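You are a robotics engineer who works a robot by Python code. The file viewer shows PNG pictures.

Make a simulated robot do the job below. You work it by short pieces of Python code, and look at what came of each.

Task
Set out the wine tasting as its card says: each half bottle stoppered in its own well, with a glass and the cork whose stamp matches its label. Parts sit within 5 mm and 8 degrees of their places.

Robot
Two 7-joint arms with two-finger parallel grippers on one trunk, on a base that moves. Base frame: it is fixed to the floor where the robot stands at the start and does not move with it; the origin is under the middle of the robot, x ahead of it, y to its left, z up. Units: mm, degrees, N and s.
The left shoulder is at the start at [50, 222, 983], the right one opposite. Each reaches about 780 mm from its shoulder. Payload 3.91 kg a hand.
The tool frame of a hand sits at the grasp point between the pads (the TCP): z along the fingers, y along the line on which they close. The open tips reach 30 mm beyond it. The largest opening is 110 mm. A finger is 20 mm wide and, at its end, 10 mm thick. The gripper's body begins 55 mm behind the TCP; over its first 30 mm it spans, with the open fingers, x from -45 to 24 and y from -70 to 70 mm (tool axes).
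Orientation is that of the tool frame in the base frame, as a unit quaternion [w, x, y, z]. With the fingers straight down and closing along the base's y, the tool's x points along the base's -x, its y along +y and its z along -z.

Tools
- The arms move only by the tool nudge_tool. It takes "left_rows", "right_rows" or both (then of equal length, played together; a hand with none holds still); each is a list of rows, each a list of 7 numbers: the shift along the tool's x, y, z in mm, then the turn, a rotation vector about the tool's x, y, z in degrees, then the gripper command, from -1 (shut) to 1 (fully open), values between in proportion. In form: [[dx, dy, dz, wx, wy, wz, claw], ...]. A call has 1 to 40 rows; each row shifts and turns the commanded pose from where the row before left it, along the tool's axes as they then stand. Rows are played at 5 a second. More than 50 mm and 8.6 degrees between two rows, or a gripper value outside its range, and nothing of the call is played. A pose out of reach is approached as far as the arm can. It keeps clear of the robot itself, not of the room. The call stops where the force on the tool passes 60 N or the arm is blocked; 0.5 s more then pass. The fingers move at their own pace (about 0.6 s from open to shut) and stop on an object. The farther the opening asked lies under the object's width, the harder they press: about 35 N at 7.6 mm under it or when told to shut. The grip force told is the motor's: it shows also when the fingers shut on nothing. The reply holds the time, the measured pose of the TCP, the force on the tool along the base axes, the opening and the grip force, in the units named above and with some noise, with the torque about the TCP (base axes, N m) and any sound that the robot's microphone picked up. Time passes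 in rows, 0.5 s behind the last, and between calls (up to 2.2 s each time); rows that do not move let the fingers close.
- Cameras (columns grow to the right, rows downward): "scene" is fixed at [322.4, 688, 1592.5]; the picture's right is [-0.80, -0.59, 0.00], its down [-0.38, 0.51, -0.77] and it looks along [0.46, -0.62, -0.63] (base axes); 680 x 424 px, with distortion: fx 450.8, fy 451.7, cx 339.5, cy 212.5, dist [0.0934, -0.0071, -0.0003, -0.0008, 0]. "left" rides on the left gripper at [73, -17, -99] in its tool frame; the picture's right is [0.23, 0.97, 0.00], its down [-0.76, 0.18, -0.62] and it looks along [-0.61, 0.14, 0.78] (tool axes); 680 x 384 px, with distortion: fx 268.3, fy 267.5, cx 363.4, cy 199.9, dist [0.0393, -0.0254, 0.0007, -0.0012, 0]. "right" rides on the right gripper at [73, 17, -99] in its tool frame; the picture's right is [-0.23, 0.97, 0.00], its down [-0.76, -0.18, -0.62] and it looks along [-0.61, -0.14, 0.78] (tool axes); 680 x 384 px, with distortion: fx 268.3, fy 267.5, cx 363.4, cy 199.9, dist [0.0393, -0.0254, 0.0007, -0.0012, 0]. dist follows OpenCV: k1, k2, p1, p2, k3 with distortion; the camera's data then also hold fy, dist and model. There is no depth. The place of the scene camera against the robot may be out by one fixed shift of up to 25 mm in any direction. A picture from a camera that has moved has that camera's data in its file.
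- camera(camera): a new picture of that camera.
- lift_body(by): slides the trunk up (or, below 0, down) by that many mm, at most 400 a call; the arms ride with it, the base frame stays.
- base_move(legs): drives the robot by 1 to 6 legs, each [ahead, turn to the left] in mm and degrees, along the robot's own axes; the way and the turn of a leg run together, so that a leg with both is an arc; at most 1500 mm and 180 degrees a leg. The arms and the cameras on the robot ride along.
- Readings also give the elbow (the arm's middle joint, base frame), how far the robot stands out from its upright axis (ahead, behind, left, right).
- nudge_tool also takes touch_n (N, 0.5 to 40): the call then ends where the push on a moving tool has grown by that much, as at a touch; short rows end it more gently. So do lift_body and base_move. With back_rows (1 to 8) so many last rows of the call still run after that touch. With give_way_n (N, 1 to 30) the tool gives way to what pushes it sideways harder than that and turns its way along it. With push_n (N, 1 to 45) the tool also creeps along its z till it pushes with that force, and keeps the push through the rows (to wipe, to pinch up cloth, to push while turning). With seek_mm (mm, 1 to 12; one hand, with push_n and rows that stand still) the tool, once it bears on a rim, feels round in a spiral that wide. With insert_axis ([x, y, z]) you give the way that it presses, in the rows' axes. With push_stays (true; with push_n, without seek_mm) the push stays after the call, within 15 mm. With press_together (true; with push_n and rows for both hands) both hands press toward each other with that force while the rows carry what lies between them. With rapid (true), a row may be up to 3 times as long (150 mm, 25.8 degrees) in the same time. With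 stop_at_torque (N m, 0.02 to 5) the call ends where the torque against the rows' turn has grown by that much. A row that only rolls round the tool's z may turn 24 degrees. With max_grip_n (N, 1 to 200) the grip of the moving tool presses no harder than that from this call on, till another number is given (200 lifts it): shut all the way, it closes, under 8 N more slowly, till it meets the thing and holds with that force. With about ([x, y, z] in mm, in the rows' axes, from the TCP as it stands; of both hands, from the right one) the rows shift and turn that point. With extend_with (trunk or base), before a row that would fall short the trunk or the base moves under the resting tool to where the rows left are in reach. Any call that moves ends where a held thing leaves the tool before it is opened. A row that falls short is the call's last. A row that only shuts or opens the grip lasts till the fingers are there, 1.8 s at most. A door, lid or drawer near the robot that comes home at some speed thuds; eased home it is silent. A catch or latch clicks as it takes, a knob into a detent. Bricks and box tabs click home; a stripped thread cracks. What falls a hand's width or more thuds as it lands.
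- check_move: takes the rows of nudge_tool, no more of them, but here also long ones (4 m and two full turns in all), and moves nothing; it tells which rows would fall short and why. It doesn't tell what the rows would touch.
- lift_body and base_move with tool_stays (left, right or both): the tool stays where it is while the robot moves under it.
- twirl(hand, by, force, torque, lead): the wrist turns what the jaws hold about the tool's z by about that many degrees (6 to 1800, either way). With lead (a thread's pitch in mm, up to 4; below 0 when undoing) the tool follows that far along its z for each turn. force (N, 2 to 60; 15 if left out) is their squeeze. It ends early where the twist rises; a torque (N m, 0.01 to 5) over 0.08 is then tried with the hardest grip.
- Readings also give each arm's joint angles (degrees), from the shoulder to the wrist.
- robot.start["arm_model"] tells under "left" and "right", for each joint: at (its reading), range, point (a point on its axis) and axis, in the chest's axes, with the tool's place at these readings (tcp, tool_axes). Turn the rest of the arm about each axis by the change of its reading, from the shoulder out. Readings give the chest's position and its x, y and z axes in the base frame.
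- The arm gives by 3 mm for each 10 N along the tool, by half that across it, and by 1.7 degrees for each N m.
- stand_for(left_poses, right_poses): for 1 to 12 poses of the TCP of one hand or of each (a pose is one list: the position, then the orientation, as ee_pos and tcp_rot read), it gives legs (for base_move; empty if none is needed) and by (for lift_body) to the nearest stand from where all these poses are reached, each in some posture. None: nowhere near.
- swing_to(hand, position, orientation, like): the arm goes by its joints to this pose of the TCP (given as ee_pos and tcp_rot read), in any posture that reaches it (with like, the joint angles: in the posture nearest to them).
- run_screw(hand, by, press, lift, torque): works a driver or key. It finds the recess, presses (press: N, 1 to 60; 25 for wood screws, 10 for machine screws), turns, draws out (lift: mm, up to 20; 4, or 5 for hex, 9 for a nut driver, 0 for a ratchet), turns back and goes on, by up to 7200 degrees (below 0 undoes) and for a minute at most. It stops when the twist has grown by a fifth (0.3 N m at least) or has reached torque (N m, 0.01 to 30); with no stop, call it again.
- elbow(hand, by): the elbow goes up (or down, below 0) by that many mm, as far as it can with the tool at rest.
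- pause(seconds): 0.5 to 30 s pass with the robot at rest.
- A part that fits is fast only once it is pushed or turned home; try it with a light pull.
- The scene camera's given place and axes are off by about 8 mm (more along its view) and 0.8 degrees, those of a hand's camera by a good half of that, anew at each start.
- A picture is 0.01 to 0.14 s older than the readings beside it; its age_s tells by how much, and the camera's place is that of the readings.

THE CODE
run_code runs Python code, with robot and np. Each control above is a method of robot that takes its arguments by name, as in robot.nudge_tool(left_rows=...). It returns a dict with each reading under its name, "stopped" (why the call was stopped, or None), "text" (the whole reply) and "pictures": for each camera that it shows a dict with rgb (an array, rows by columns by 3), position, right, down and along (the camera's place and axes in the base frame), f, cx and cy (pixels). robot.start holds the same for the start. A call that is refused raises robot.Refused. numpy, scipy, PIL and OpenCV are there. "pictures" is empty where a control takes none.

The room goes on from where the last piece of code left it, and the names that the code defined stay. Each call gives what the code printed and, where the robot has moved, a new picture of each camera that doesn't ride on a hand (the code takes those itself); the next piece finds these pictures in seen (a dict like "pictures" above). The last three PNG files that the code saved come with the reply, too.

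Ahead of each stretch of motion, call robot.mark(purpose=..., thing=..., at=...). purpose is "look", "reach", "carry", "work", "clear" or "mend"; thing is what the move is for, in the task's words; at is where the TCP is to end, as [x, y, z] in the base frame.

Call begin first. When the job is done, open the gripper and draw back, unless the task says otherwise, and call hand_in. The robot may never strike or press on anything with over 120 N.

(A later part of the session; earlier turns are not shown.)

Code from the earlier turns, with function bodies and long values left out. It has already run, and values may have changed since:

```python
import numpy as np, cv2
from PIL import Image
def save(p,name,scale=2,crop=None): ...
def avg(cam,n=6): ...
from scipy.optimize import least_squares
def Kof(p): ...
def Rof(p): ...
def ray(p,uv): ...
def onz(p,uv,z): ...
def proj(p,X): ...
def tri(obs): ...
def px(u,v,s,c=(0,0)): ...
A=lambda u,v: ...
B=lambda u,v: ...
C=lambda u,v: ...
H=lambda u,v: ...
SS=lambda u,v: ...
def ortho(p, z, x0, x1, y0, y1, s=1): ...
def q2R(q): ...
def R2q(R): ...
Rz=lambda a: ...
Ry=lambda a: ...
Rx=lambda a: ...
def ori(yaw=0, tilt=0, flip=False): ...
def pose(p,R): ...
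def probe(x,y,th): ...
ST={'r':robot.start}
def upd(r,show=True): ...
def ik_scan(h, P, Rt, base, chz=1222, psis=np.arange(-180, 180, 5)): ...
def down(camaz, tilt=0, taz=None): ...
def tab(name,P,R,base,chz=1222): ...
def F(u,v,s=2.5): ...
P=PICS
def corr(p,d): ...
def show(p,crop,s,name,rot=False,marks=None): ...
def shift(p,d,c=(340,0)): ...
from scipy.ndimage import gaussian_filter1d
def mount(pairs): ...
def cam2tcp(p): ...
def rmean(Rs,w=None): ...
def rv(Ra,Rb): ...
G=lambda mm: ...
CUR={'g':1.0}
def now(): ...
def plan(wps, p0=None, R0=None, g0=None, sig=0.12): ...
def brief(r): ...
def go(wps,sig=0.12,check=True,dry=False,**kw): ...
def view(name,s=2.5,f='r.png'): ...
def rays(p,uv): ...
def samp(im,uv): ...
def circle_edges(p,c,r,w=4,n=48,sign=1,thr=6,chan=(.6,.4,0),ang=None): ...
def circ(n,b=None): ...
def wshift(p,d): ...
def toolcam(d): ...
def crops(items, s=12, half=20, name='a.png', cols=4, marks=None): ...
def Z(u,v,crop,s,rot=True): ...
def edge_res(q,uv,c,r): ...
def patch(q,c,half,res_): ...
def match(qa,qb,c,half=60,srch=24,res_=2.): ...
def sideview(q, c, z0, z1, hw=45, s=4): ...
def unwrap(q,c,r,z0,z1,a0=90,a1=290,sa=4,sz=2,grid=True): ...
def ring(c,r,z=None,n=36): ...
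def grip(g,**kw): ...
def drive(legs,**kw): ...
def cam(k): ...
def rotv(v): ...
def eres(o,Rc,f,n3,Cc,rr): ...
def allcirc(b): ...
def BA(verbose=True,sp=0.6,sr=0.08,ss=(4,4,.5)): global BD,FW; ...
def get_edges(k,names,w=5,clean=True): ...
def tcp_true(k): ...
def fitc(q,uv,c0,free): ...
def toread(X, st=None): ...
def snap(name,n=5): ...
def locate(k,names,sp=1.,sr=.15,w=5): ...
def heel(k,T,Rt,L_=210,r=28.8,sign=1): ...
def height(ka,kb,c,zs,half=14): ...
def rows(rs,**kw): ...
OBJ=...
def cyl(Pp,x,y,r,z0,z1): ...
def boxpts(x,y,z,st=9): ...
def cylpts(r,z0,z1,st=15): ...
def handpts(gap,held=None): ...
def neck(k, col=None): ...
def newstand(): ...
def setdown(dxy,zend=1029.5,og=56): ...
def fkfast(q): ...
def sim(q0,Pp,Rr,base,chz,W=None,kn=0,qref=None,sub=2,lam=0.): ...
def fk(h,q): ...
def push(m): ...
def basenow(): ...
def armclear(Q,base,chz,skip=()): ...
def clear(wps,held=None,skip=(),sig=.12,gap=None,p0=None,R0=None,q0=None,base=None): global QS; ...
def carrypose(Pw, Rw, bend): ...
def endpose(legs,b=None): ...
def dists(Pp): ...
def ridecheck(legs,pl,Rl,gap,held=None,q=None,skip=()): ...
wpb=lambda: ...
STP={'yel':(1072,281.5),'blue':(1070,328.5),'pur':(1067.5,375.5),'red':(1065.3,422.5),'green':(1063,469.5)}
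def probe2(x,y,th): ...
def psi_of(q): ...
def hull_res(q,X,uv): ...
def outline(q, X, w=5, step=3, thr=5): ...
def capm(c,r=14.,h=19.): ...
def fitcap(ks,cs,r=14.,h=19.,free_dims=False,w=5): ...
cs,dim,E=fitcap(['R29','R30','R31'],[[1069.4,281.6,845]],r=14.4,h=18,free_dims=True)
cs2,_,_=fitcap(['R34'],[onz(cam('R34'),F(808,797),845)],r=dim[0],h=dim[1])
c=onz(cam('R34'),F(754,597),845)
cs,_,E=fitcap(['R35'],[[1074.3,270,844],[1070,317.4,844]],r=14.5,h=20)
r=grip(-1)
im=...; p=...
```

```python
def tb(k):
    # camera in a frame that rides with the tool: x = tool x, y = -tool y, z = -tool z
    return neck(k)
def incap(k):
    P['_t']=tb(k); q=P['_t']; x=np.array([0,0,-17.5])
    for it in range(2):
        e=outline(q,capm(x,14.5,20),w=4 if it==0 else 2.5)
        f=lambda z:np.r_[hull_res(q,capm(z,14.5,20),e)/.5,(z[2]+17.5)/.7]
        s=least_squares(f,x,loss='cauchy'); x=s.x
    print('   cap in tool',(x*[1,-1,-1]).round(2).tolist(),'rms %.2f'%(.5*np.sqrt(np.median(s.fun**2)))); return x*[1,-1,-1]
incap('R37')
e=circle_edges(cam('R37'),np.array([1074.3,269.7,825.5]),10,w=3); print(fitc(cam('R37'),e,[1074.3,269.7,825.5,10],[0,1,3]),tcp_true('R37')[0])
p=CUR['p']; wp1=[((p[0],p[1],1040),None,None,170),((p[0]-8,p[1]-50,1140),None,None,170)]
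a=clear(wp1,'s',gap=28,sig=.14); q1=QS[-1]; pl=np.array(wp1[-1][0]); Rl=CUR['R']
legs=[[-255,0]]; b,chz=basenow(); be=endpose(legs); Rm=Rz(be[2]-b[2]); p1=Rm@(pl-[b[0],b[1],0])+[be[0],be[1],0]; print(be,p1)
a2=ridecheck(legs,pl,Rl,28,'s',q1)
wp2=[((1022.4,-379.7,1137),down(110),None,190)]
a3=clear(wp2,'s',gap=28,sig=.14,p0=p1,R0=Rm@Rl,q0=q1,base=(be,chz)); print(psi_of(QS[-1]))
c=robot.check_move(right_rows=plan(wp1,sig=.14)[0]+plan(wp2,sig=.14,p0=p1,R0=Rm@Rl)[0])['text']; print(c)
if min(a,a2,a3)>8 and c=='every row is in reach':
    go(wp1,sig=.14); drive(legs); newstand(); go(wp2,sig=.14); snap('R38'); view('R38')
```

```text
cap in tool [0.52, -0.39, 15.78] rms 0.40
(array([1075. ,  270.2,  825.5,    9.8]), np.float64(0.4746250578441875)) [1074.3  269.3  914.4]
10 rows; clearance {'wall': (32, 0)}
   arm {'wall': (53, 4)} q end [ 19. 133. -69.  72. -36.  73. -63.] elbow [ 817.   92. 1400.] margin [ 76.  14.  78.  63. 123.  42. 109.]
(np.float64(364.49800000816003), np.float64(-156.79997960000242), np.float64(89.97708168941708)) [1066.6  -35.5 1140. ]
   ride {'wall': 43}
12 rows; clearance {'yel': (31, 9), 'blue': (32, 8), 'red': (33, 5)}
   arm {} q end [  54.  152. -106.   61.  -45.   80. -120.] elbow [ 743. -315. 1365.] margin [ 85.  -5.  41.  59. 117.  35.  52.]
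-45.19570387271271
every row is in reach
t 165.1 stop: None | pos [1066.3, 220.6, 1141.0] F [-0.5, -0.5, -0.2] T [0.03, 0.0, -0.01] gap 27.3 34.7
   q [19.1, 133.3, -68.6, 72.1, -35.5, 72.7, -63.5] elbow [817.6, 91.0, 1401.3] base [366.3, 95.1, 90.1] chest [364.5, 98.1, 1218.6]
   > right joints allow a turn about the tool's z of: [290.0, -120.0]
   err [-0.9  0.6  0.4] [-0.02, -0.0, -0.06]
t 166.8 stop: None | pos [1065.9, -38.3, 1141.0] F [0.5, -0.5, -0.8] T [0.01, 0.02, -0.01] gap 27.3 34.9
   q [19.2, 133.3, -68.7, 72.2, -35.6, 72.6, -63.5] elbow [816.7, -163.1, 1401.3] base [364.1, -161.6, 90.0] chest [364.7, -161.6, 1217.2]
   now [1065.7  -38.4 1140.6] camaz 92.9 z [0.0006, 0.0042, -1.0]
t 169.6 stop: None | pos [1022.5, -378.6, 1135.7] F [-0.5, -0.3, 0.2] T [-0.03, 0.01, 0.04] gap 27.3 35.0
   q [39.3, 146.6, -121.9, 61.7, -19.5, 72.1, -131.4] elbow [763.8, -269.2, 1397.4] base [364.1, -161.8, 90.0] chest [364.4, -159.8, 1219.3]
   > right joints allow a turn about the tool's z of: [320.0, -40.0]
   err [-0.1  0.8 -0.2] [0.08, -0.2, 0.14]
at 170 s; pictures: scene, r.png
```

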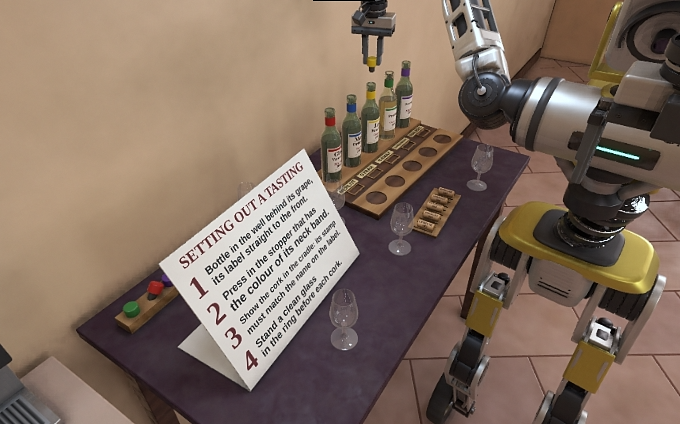

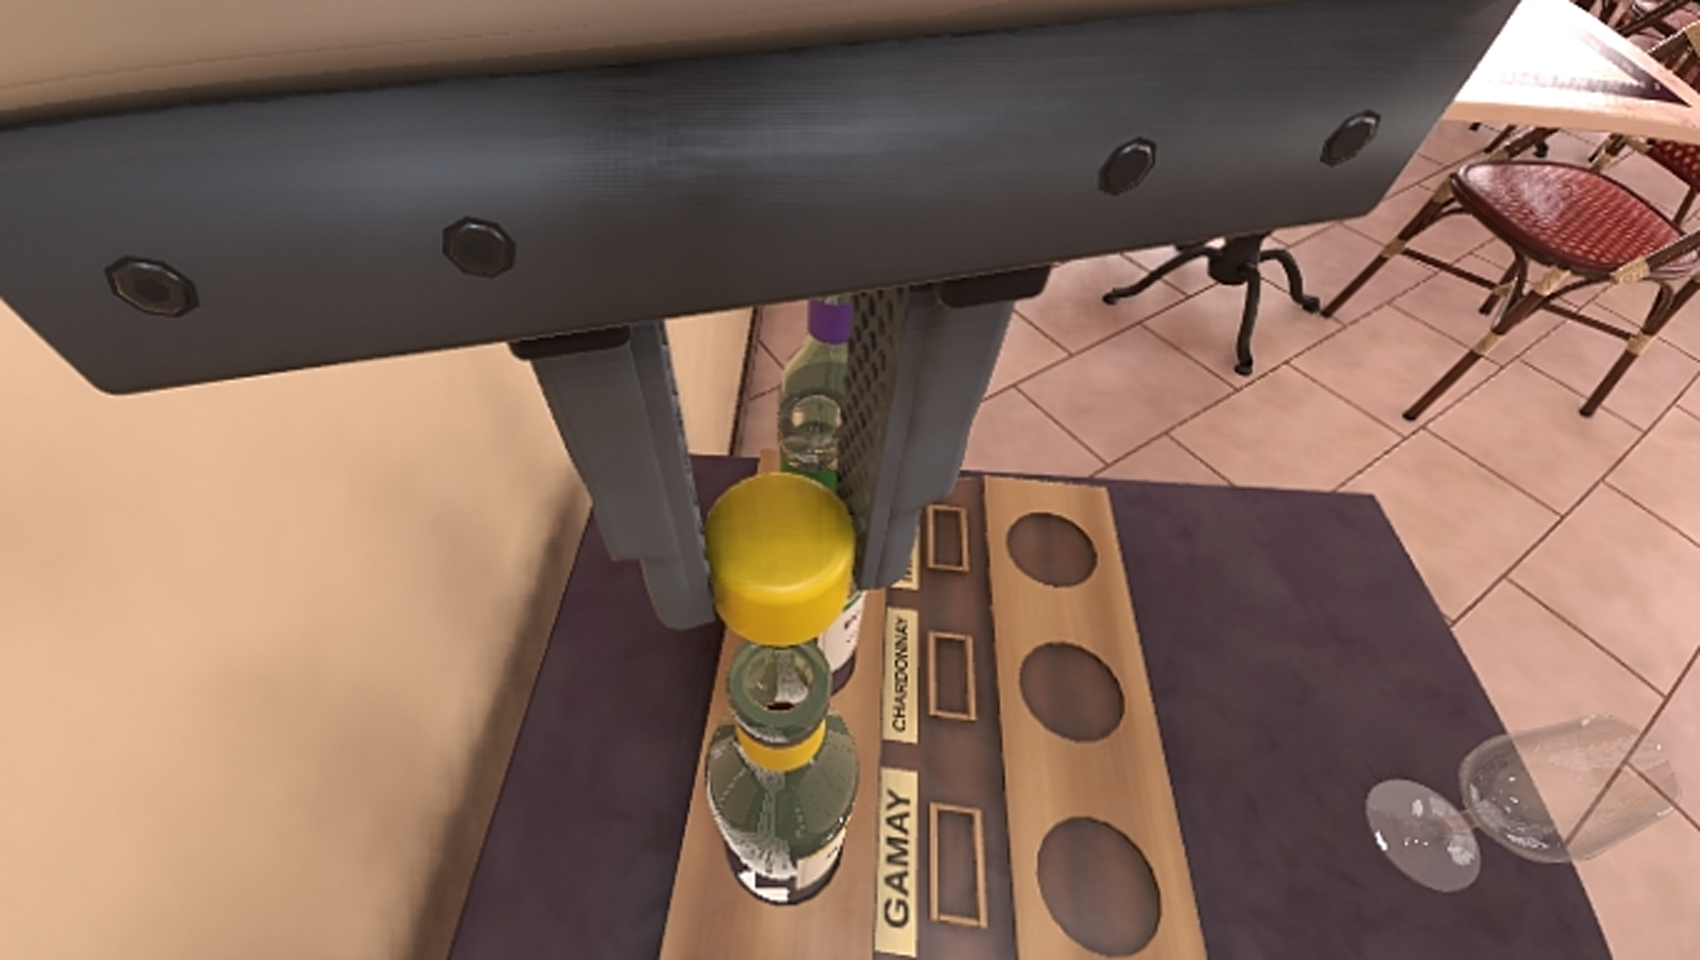

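```python
T,Rt=locate('R38','r3 r4 r5',w=4); print(T,Rt[:,2].round(4).tolist())
def chroma_edges(q,c,r,z,half=60,w=3.,step=4):
    az=np.arctan2(*(q['position']-np.array([c[0],c[1],z]))[[1,0]]); out=[]; t=np.linspace(-w,w,41)
    for a in az+np.radians(np.arange(-half,half+1,step)):
        uv=proj(q,np.c_[np.full(41,c[0]+r*np.cos(a)),np.full(41,c[1]+r*np.sin(a)),z+t*2]); L_=np.linalg.norm(uv[-1]-uv[0])
        if uv.min()<1 or uv[:,0].max()>678 or uv[:,1].max()>382: continue
        s=samp(q['rgb'],uv); s=np.c_[s[:,0]-s[:,1],s[:,2]-s[:,1]]
        g=np.linalg.norm(gaussian_filter1d(s,.6*40/L_,axis=0,order=1,mode='nearest'),axis=1)*40/L_; i=np.argmax(g)
        if 2<i<38 and g[i]>5: out.append(uv[i]+(g[i-1]-g[i+1])/(2*(g[i-1]-2*g[i]+g[i+1])-1e-9)*(uv[i+1]-uv[i]))
    return np.array(out).reshape(-1,2)
BAND=np.array([1003.,1028.,14.2])
def fitband(ks,c,free=False):
    x=np.r_[c[:2],BAND]; Qs={k:cam(k) for k in ks}
    for it in range(2):
        E=[(k,j,chroma_edges(Qs[k],x,x[4],x[2+j],w=4 if it==0 else 2)) for k in ks for j in (0,1)]; E=[e for e in E if len(e[2])>5]
        f=lambda x:np.concatenate([edge_res(Qs[k],e,np.r_[x[:2],x[2+j]],x[4])/.4 for k,j,e in E]+[(x[2:]-BAND)/(5 if free else .01)])
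        s=least_squares(f,x,loss='cauchy'); x=s.x
    print('   band',x.round(2).tolist(),'rms %.2f'%(.4*np.sqrt(np.median(s.fun**2))),[len(e[2]) for e in E]); return x
locate('R13','w2 r3 r4 r5',w=4)
x=fitband(['R10','R13','R19','R28','R38'],(1022.4,-379.7),True); BAND=x[2:].copy()
for k in ('R10','R13','R19','R28','R38'): fitband([k],x)
capT=incap('R38'); print('plug axis at the mouth',T+Rt@[capT[0],capT[1],T[2]-1045.5])
show(P['R38'],(335,60,400,135),12,'a.png',True,proj(cam('R38'),np.vstack([ring(x,14.5,1045.5),ring(x,9.3,1045.5),ring(x,x[4],x[2])])))
show(P['R28'],(520,100,670,230),7,'b.png',True,proj(cam('R28'),np.vstack([ring(x,14.5,1045.5),ring(x,9.3,1045.5),ring(x,x[4],x[2])])))
```

```text
R38 r3 40 off [-1.11, 0.48]; R38 r4 48 off [-1.19, 0.55]; R38 r5 48 off [-1.08, 0.6]; 
   dp [0.35, -0.15, -0.06, -0.05, -0.09, 0.03] rms 0.13
[1022.5 -379.7 1136.9] [0.0015, -0.0028, -1.0]
R13 w2 48 off [-1.64, -0.36]; R13 r3 48 off [-1.96, -0.68]; R13 r4 48 off [-2.32, -1.34]; R13 r5 48 off [-2.51, -2.05]; 
   dp [0.92, -0.89, -0.05, 0.15, -0.08, 0.08] rms 0.16
   band [1022.95, -379.95, 1004.12, 1028.17, 14.0] rms 0.10 [31, 28, 31, 31, 14, 14, 31, 31, 31, 31]
   band [1022.96, -379.94, 1004.12, 1028.17, 14.0] rms 0.08 [31, 28]
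   band [1022.69, -380.01, 1004.12, 1028.17, 14.0] rms 0.03 [31, 31]
   band [1001.19, -362.06, 1004.12, 1028.17, 14.0] rms 0.00 []
   band [1023.03, -379.96, 1004.12, 1028.17, 14.0] rms 0.05 [31, 31]
   band [1023.0, -380.02, 1004.12, 1028.17, 14.0] rms 0.05 [31, 31]
   cap in tool [1.57, -0.4, 14.79] rms 0.55
plug axis at the mouth [1021.7 -378.7 1045.5]
at 170 s; pictures: a.png, b.png
```

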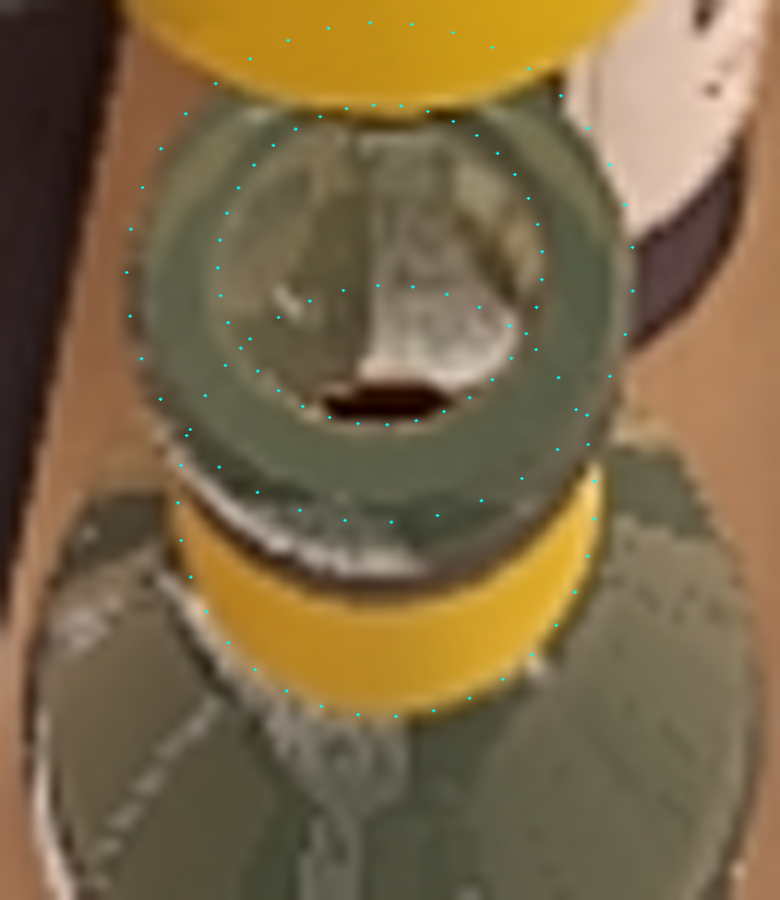

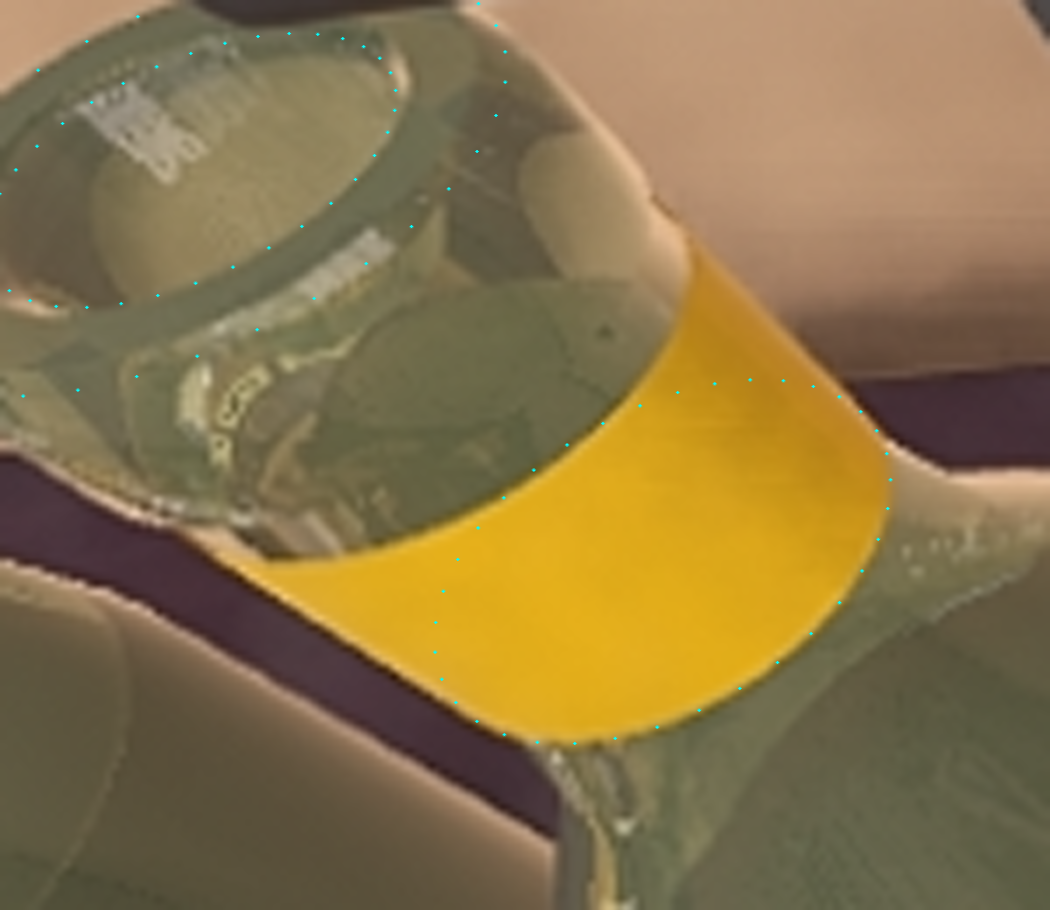

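```python
p=CUR['p']+[.9,-.7,0]
robot.mark(purpose='work',thing='yellow stopper',at=[p[0],p[1],1082])
go([((p[0],p[1],1109),None,None,60)])
r=go([((p[0],p[1],1078),None,None,16)],touch_n=6,sig=.06); snap('R39')
show(P['R39'],(310,70,425,230),6,'a.png',True)
```

```text
t 170.7 stop: None | pos [1023.0, -378.8, 1109.3] F [0.1, 0.1, 0.0] T [-0.03, -0.02, 0.0] gap 27.3 35.1
   q [41.7, 145.4, -123.4, 63.3, -20.5, 68.4, -130.7] elbow [771.7, -273.9, 1382.8] base [364.1, -161.8, 90.0] chest [364.5, -159.8, 1219.3]
   > right joints allow a turn about the tool's z of: [320.0, -40.0]
   err [0.2 0.5 0.2] [-0.02, -0.04, 0.18]
t 173.2 stop: None | pos [1022.9, -380.6, 1080.3] F [0.0, -0.6, 4.9] T [0.16, -0.02, 0.0] gap 27.3 35.2
   q [44.2, 144.3, -125.2, 65.0, -21.5, 64.4, -130.0] elbow [773.7, -278.9, 1376.0] base [364.1, -161.8, 90.0] chest [364.1, -159.7, 1219.4]
   > right joints allow a turn about the tool's z of: [320.0, -40.0]
   > heard: snap
   err [-0.4  0.1  2.5] [-0.14, -0.19, 0.04]
at 173 s; pictures: scene, a.png
```

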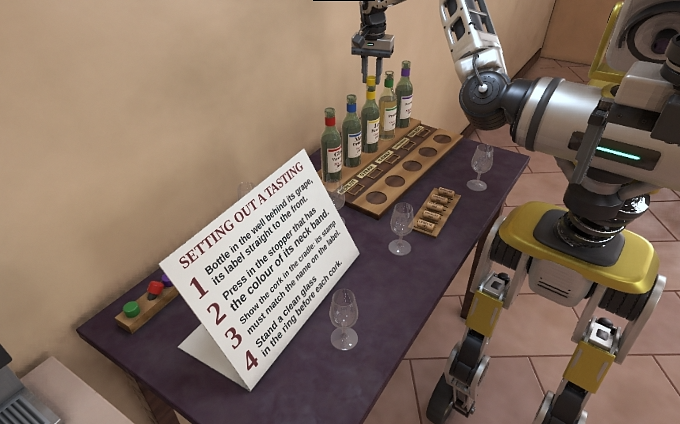

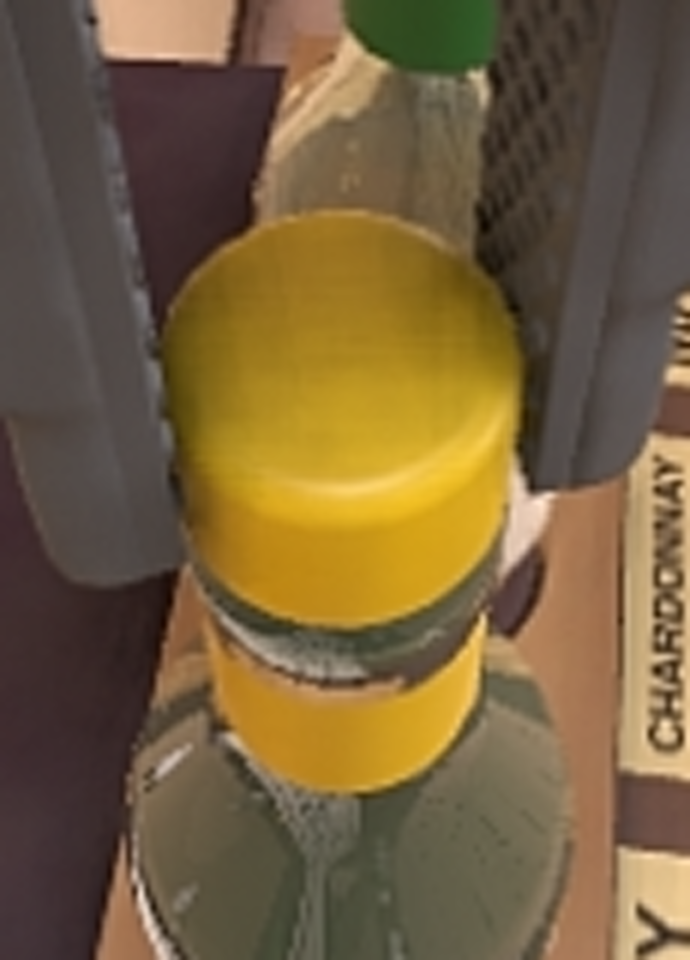

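```python
r=rows([[0,0,1.5,0,0,0,-1],[0,0,1.5,0,0,0,-1],[0,0,0,0,0,0,-1],[0,0,0,0,0,0,-1]]); 
r=rows([[0,0,-3.5,0,0,0,-1],[0,0,-3.3,0,0,0,-1],[0,0,0,0,0,0,-1],[0,0,0,0,0,0,-1],[0,0,0,0,0,0,-1]])
```

```text
t 174.1 stop: None | pos [1022.9, -380.8, 1080.2] F [0.2, 0.2, 11.2] T [0.16, 0.08, 0.01] gap 27.3 35.0
   q [44.4, 144.1, -125.3, 64.7, -21.5, 64.6, -130.0] elbow [772.5, -282.2, 1374.1] base [364.1, -161.8, 90.0] chest [364.0, -157.8, 1218.4]
   > left_mean force: [0.0, 0.11, 0.27]
   > right_mean force: [0.26, -0.96, 10.55]
   > right joints allow a turn about the tool's z of: [320.0, -40.0]
t 175.2 stop: None | pos [1022.4, -380.0, 1081.8] F [0.5, -1.1, -1.9] T [-0.02, -0.06, -0.03] gap 27.3 35.6
   q [44.0, 144.4, -125.0, 65.3, -21.6, 64.4, -129.8] elbow [775.4, -279.8, 1379.7] base [364.1, -161.8, 90.0] chest [364.6, -159.6, 1218.8]
   > left_mean force: [0.03, 0.0, -0.15]
   > right_mean force: [0.32, -0.2, -1.86]
   > right joints allow a turn about the tool's z of: [320.0, -40.0]
at 175 s; pictures: scene
```

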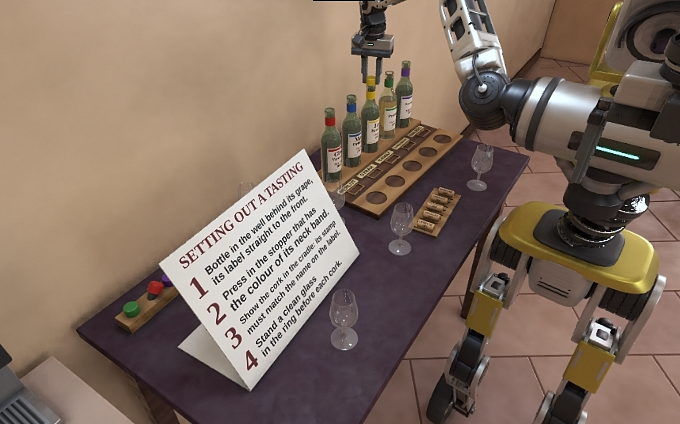

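```python
OBJ['yel']=['B',1023.,-380.,818]; STP['blue']=(1069.9,317.3)
def fetch(n,yb,xb=365,az=93,zh=884,zt=1140,run=True):
    b,chz=basenow(); d=yb-b[1]; want=np.degrees(np.arctan2(d,xb-b[0])); t=float(np.clip(2*(want-b[2]),-4,4))
    legs=[[d,t]]; be=endpose(legs); tgt=np.array([*STP[n],zt]); pp,RR=carrypose(tgt,down(az),be); p=CUR['p']
    wp1=[((p[0],p[1],p[2]+4),None,G(44),25),((p[0],p[1],zt-15),None,None,120),(pp,RR,None,210)]
    a=clear(wp1,sig=.14,skip=(SKIP,)); q1=QS[-1]; a2=ridecheck(legs,pp,RR,44,None,q1)
    wp2=[((*STP[n],zh+45),down(az),None,170),((*STP[n],zh),None,None,90)]
    a3=clear(wp2+[((*STP[n],861),None,None,60)],p0=tgt,R0=down(az),q0=q1,base=(be,chz),gap=44); print('   psi',psi_of(q1),psi_of(QS[-1]),'end',np.round(be))
    c=robot.check_move(right_rows=(plan(wp1,sig=.14)[0]+plan(wp2,p0=tgt,R0=down(az))[0])[:40])['text']; print(c)
    if run and min(a,a2)>8 and c=='every row is in reach':
        robot.mark(purpose='reach',thing=CNAME[n]+' stopper',at=[*STP[n],861.5])
        go(wp1,sig=.14); drive(legs); newstand(); print('   psi',psi_of(ST['r']['right_joint angles']))
        return wp2
CNAME={'yel':'yellow','blue':'blue','red':'red','pur':'purple','green':'green'}
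robot.mark(purpose='clear',thing='yellow stopper',at=[1023,-380,1125])
grip(G(44)); SKIP='yel'
wp2=fetch('blue',120)
if wp2 and clear(wp2+[((*STP['blue'],861),None,None,60)])>15:
    go(wp2); snap('R40'); view('R40')
```

```text
t 175.8 stop: None | pos [1023.4, -379.6, 1082.4] F [1.3, 0.4, 0.2] T [0.0, -0.01, -0.02] gap 44.4 0.0
   q [44.0, 144.4, -125.0, 65.1, -21.6, 64.6, -129.9] elbow [775.4, -279.8, 1379.7] base [364.1, -161.8, 90.0] chest [364.3, -159.4, 1218.9]
   > left_mean force: [-0.22, -0.28, -0.23]
   > right_mean force: [0.12, -0.35, -1.23]
   > right joints allow a turn about the tool's z of: [320.0, -40.0]
   d [0.7 0.2 1.3] [0.04, -0.03, -0.02]
16 rows; clearance {}
   arm {} q end [-24. 139. -70.  65.  10.  70. -82.] elbow [ 797.  -19. 1410.] margin [ 42.   3.  20.  62. 142.  45.  39.]
   ride {'wall': 35}
14 rows; clearance {'wall': (35, 13), 'top': (33, 13)}
   arm {'card': (58, 14), 'wall': (55, 0)} q end [-55. 108. -28.  58.  -8.  42. -72.] elbow [ 874.  245. 1252.] margin [ 10.   8.  77.  56. 154.  45.  90.]
   psi 9.95159440941984 -5.379880365901337 end [365. 120.  90.]
every row is in reach
t 179.5 stop: None | pos [1066.7, 40.8, 1140.4] F [-0.2, -0.7, 0.1] T [-0.02, 0.01, 0.0] gap 44.4 0.1
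   q [-14.9, 136.4, -64.9, 64.9, -2.7, 69.8, -74.6] elbow [804.2, -50.7, 1411.5] base [364.1, -161.8, 90.0] chest [364.3, -159.5, 1218.4]
   > right joints allow a turn about the tool's z of: [280.0, -120.0]
   err [-2.5  0.3  0.5] [0.27, 0.35, -0.22]
t 181.7 stop: None | pos [1067.9, 317.2, 1140.1] F [0.1, 0.0, 0.8] T [0.0, 0.01, -0.03] gap 44.4 0.1
   q [-14.9, 136.4, -64.9, 64.9, -2.7, 69.8, -74.7] elbow [806.5, 226.7, 1411.9] base [363.4, 122.7, 89.9] chest [363.9, 120.1, 1218.9]
   now [1067.6  317.8 1140. ] camaz 93.4 z [-0.005, 0.0052, -1.0]
   psi -2.936415598486652
14 rows; clearance {'wall': (35, 13), 'top': (33, 13)}
   arm {'card': (58, 14), 'wall': (56, 14)} q end [-48. 104. -28.  58. -20.  43. -66.] elbow [ 877.  227. 1249.] margin [ 18.  11.  82.  56. 144.  45.  97.]
t 184.4 stop: None | pos [1069.9, 316.8, 883.2] F [-0.2, -0.5, 0.2] T [0.04, -0.01, -0.02] gap 44.4 0.0
   q [-42.7, 108.6, -37.3, 60.7, -12.3, 43.9, -69.2] elbow [871.6, 236.4, 1270.3] base [363.4, 123.2, 89.9] chest [363.9, 120.1, 1218.7]
   > right joints allow a turn about the tool's z of: [260.0, -120.0]
   err [ 0.4 -0.9 -0.5] [0.09, -0.19, 0.18]
at 184 s; pictures: scene, r.png
```

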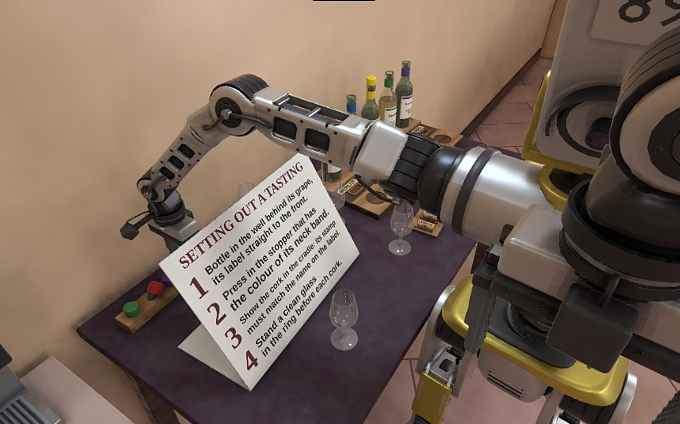

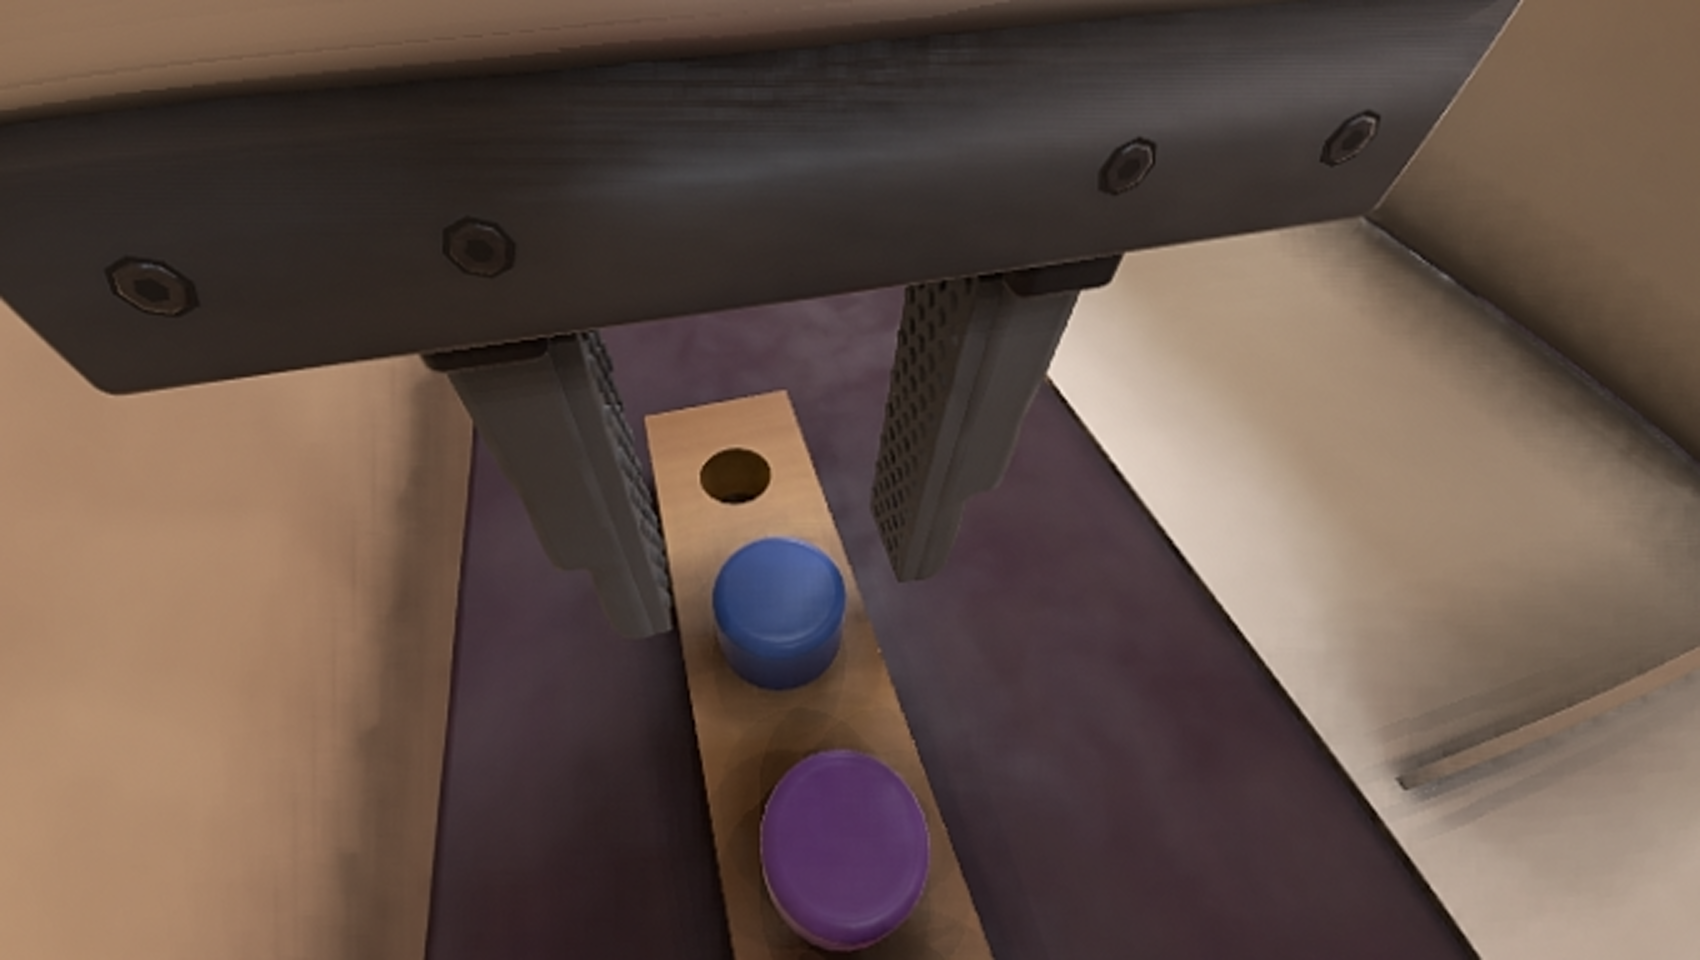

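```python
def takecap(k,n,others=()):
    cs,_,E=fitcap([k],[[*STP[m],844.5] for m in (n,)+tuple(others)],r=14.5,h=20)
    for m,c in zip((n,)+tuple(others),cs): STP[m]=tuple(c[:2])
    p=cs[0]+CUR['p']-tcp_true(k)[0]; print('   shift',(p-CUR['p'])[:2])
    assert np.hypot(*(p-CUR['p'])[:2])<6
    go([((p[0],p[1],861.5),None,None,45)]); r=grip(-1)
    return 25<r['right_finger_gap']<30.5
def deliver(n,yb,k,az=110,Rh=None):
    robot.mark(purpose='carry',thing=CNAME[n]+' stopper',at=[*OBJ[n][1:3],1081])
    p=CUR['p']; wp1=[((p[0],p[1],p[2]+32),None,None,60),((p[0],p[1],1040),None,None,180),((p[0]-8,p[1]-50,1140),None,None,180)]
    a=clear(wp1,'s',gap=28,sig=.14,skip=('top',)); q1=QS[-1]; pl=np.array(wp1[-1][0]); Rl=CUR['R']
    b,chz=basenow(); legs=[[yb-b[1],0]]; be=endpose(legs); Rm=Rz(be[2]-b[2]); p1=Rm@(pl-[b[0],b[1],0])+[be[0],be[1],0]
    a2=ridecheck(legs,pl,Rl,28,'s',q1)
    wp2=[((*OBJ[n][1:3],1137),down(az),None,200)]
    a3=clear(wp2,'s',gap=28,sig=.14,p0=p1,R0=Rm@Rl,q0=q1,base=(be,chz))
    c=robot.check_move(right_rows=(plan(wp1,sig=.14)[0]+plan(wp2,sig=.14,p0=p1,R0=Rm@Rl)[0])[:40])['text']; print(c)
    assert min(a,a2,a3)>6 and c=='every row is in reach'
    r=go(wp1,sig=.14); assert not r['stopped']
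    if abs(legs[0][0])>20: drive(legs); newstand()
    go(wp2,sig=.14); snap(k); view(k)
def aim(k,n,rings):
    T,Rt=locate(k,rings,w=4); x=fitband([k],OBJ[n][1:3]); ct=incap(k)
    ax=T+Rt@[np.clip(ct[0]+(ct[2]-16)*.5,-3,3),-.3,T[2]-1045.5]; d=x[:2]-ax[:2]; print('   mouth',x[:2],'plug',ax[:2],'d',d); OBJ[n][1:3]=list(x[:2])
    show(P[k],(320,60,415,200),7,'a.png',True,proj(cam(k),np.vstack([ring(x,14.5,1045.5),ring(x,9.3,1045.5)])))
    return d
STP['pur']=tuple(onz(cam('R40'),F(845,845),844.5)[:2])
if takecap('R40','blue',('pur',)):
    deliver('blue',-80,'R41'); d=aim('R41','blue','r3 r4 r5')
```

```text
fit [1069.77, 317.48, 1066.37, 365.28, 844.5, 14.41, 19.99] rms 0.33
   shift [0.1 0.8]
t 185.9 stop: None | pos [1070.1, 317.8, 861.7] F [0.0, -0.3, -0.2] T [-0.04, 0.01, 0.02] gap 44.4 0.1
   q [-50.5, 105.3, -27.4, 57.6, -16.1, 43.5, -67.4] elbow [876.9, 234.8, 1247.4] base [363.4, 123.2, 89.9] chest [363.9, 120.1, 1218.7]
   > right joints allow a turn about the tool's z of: [250.0, -110.0]
   err [0.2 0.1 0.2] [0.04, -0.1, 0.13]
t 186.8 stop: None | pos [1070.0, 318.0, 861.8] F [-0.5, 0.8, -0.3] T [-0.02, 0.0, 0.01] gap 27.5 34.8
   q [-50.5, 105.3, -27.5, 57.7, -16.1, 43.5, -67.4] elbow [876.9, 234.8, 1247.4] base [363.4, 123.2, 89.9] chest [363.9, 120.1, 1218.7]
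   > left_mean force: [-0.08, -0.09, -0.08]
   > right_mean force: [0.05, 0.29, 0.11]
   > right joints allow a turn about the tool's z of: [250.0, -110.0]
   d [-0.   0.2  0.2] [0.02, -0.04, 0.06]
13 rows; clearance {'wall': (34, 0)}
   arm {'card': (58, 0), 'wall': (55, 0)} q end [ -6. 138. -72.  72.  -7.  67. -77.] elbow [ 799.  195. 1427.] margin [ 16.   9.  75.  56. 147.  48.  95.]
   ride {'wall': 45}
12 rows; clearance {'blue': (31, 9), 'red': (32, 8)}
   arm {} q end [  35.  147. -120.   67.  -16.   70. -130.] elbow [ 762. -176. 1410.] margin [ 60.  -1.  27.  64. 145.  45.  42.]
every row is in reach
t 189.7 stop: None | pos [1061.7, 266.8, 1140.9] F [-0.5, 0.5, -0.9] T [0.04, 0.04, 0.01] gap 27.5 35.1
   q [-8.0, 139.0, -73.3, 71.9, -3.6, 66.7, -79.0] elbow [797.3, 206.2, 1426.4] base [363.4, 123.2, 89.9] chest [363.9, 120.2, 1219.0]
   > right joints allow a turn about the tool's z of: [290.0, -120.0]
   err [-0.6 -0.8  1.4] [-0.0, -0.09, 0.06]
t 191.7 stop: None | pos [1061.0, 64.1, 1140.5] F [0.8, 0.4, -0.5] T [-0.02, 0.0, -0.02] gap 27.5 34.5
   q [-8.0, 139.0, -73.2, 71.9, -3.6, 66.7, -79.0] elbow [795.3, 1.3, 1427.7] base [359.9, -82.9, 89.7] chest [364.8, -81.9, 1218.2]
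   now [1061.2   64.1 1140.6] camaz 92.8 z [-0.0005, -0.0034, -1.0]
t 195.0 stop: None | pos [1022.8, -276.8, 1136.8] F [1.0, 0.0, -0.3] T [-0.01, 0.01, 0.0] gap 27.5 35.5
   q [34.0, 146.7, -120.0, 67.1, -16.2, 69.5, -130.1] elbow [766.0, -174.8, 1410.9] base [359.9, -83.4, 89.7] chest [364.7, -82.0, 1217.9]
   > right joints allow a turn about the tool's z of: [330.0, -40.0]
   err [1.1 1.9 0. ] [0.18, -0.25, -0.1]
R41 r3 48 off [-0.51, 0.82]; R41 r4 48 off [-0.7, 1.07]; R41 r5 48 off [-0.85, 1.71]; 
   dp [0.22, 0.29, 0.45, -0.09, -0.03, 0.11] rms 0.12
   band [1021.74, -279.17, 1004.12, 1028.17, 14.0] rms 0.07 [29, 28]
   cap in tool [-1.56, -0.66, 19.77] rms 0.32
   mouth [1021.7 -279.2] plug [1021.1 -277.4] d [ 0.6 -1.7]
at 195 s; pictures: scene, r.png, a.png
```

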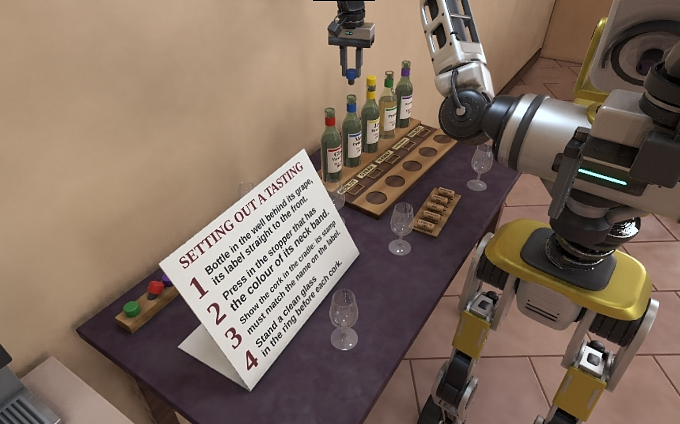

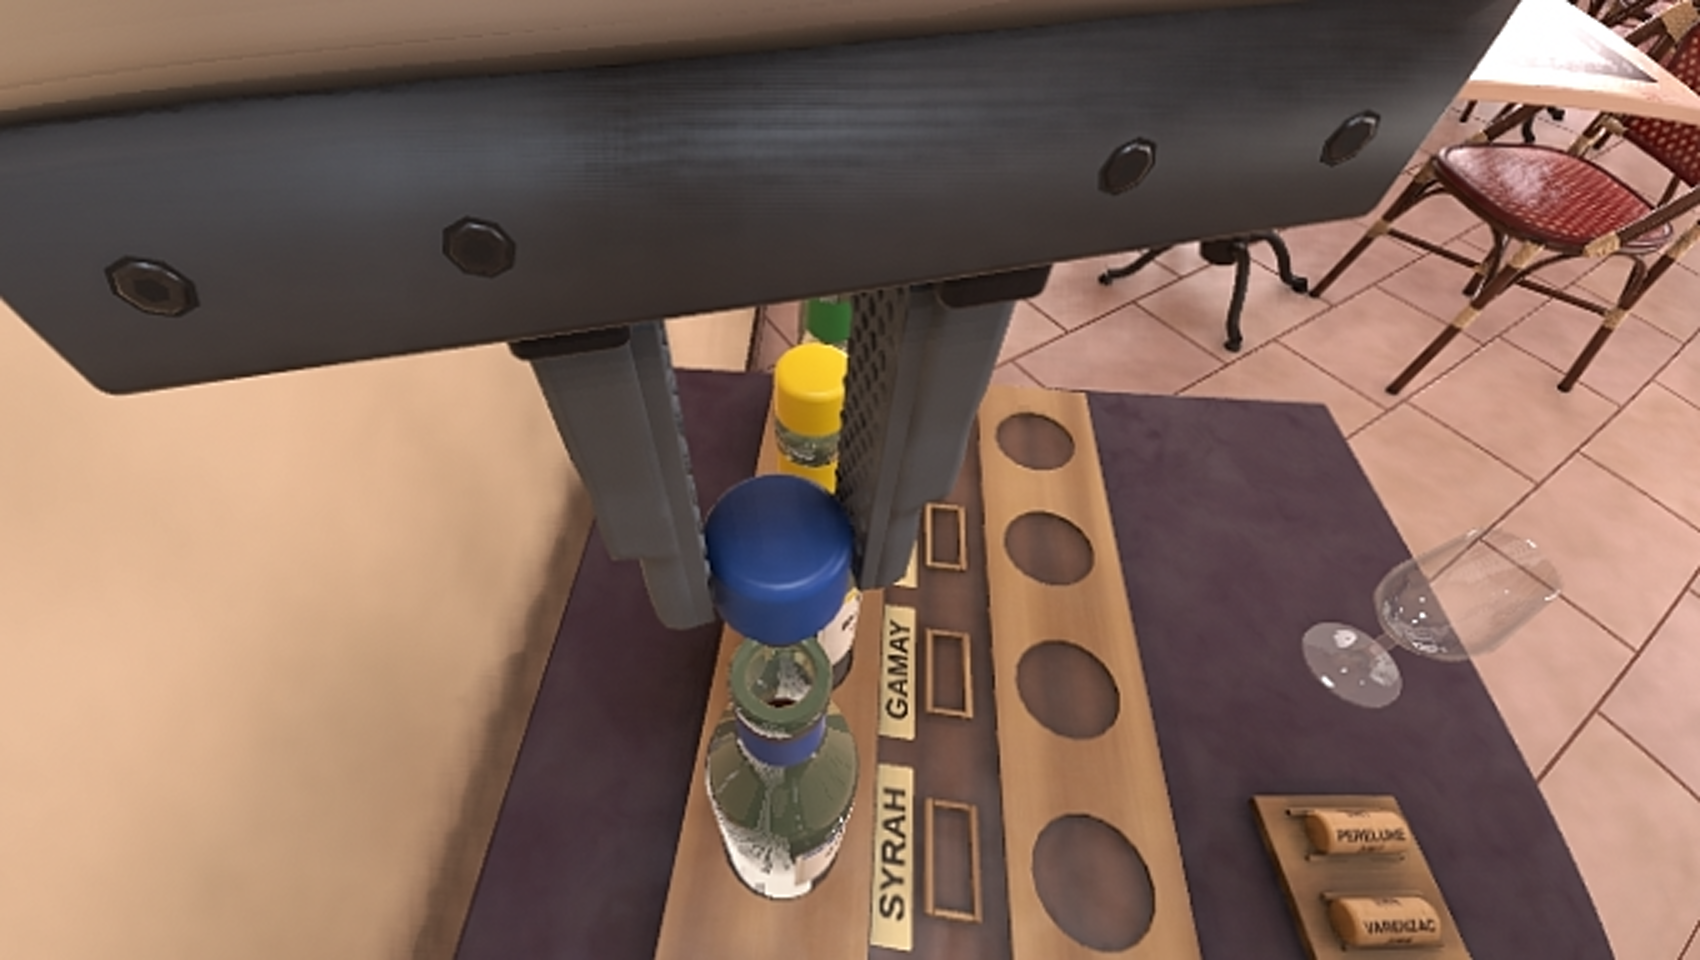

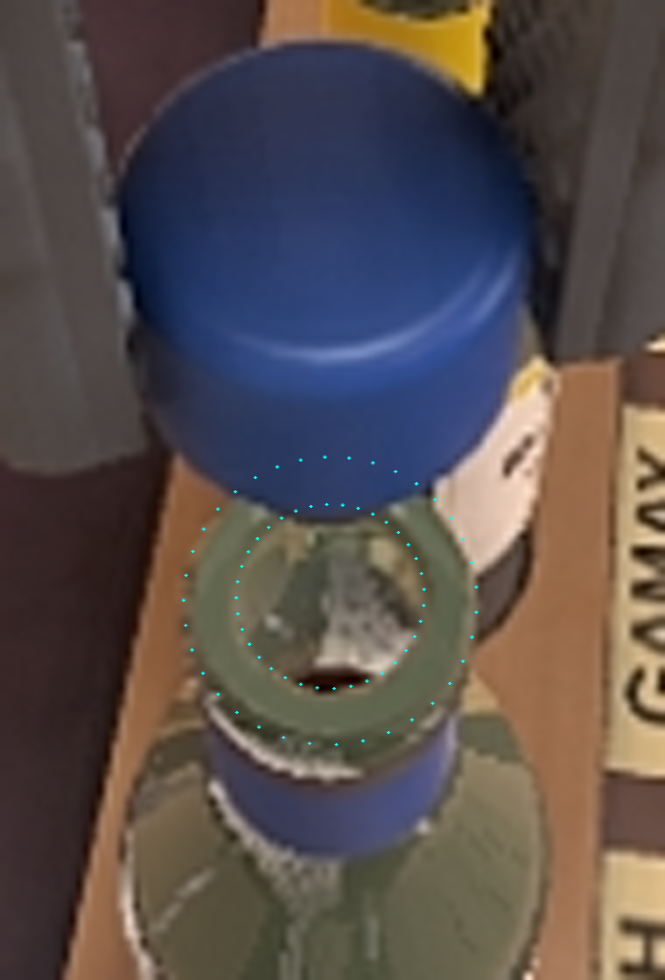

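```python
def plug(n,d,zp=1075.5):
    p=CUR['p']+[d[0],d[1],0]
    robot.mark(purpose='work',thing=CNAME[n]+' stopper',at=[p[0],p[1],1081])
    go([((p[0],p[1],CUR['p'][2]-14),None,None,60),((p[0],p[1],1108),None,None,60)])
    r=go([((p[0],p[1],zp),None,None,18)],touch_n=16,sig=.06); snapd='snap' in r['text']; f=r['right_ft_force'][2]
    if r['stopped'] or not snapd or f<4: print('CHECK'); return False
    up=(f+3)/1.83
    r=rows([[0,0,-up/2,0,0,0,-1],[0,0,-up/2,0,0,0,-1],[0,0,0,0,0,0,-1],[0,0,0,0,0,0,-1]])
    ok=r['right_mean force'][2]<-1.2; print('holds' if ok else 'CHECK pull'); 
    if ok: OBJ[n][0]='B'
    return ok
ok=plug('blue',d); snap('R42'); show(P['R42'],(310,70,425,230),5,'a.png',True)
```

```text
t 196.2 stop: None | pos [1021.2, -278.0, 1107.9] F [-0.1, 0.3, 0.0] T [-0.01, 0.01, -0.02] gap 27.5 34.8
   q [36.4, 145.2, -121.7, 68.9, -17.2, 65.4, -129.5] elbow [772.8, -183.2, 1403.2] base [359.8, -83.4, 89.7] chest [364.7, -82.1, 1217.9]
   > right joints allow a turn about the tool's z of: [330.0, -40.0]
   err [-0.4  2.   0.5] [0.12, -0.08, -0.04]
t 198.9 stop: None | pos [1021.9, -279.3, 1082.0] F [-0.5, 1.4, 14.0] T [0.07, 0.21, 0.08] gap 27.5 34.6
   q [39.1, 143.6, -123.5, 69.6, -18.0, 62.1, -129.1] elbow [777.2, -185.2, 1388.5] base [359.8, -83.4, 89.7] chest [363.1, -81.1, 1218.8]
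   > right joints allow a turn about the tool's z of: [330.0, -50.0]
   > heard: snap
   err [-0.3 -0.2  6.5] [-0.19, 0.0, 0.12]
t 199.8 stop: None | pos [1022.1, -279.2, 1082.0] F [0.0, -0.2, -4.9] T [-0.06, 0.0, -0.01] gap 27.5 35.1
   q [38.8, 144.0, -123.2, 70.1, -18.1, 62.1, -129.0] elbow [775.2, -186.5, 1390.8] base [359.8, -83.4, 89.7] chest [364.1, -81.6, 1217.7]
   > left_mean force: [-0.38, -0.1, 0.04]
   > right_mean force: [-0.25, -0.33, -4.12]
   > right joints allow a turn about the tool's z of: [330.0, -50.0]
holds
at 200 s; pictures: scene, a.png
```

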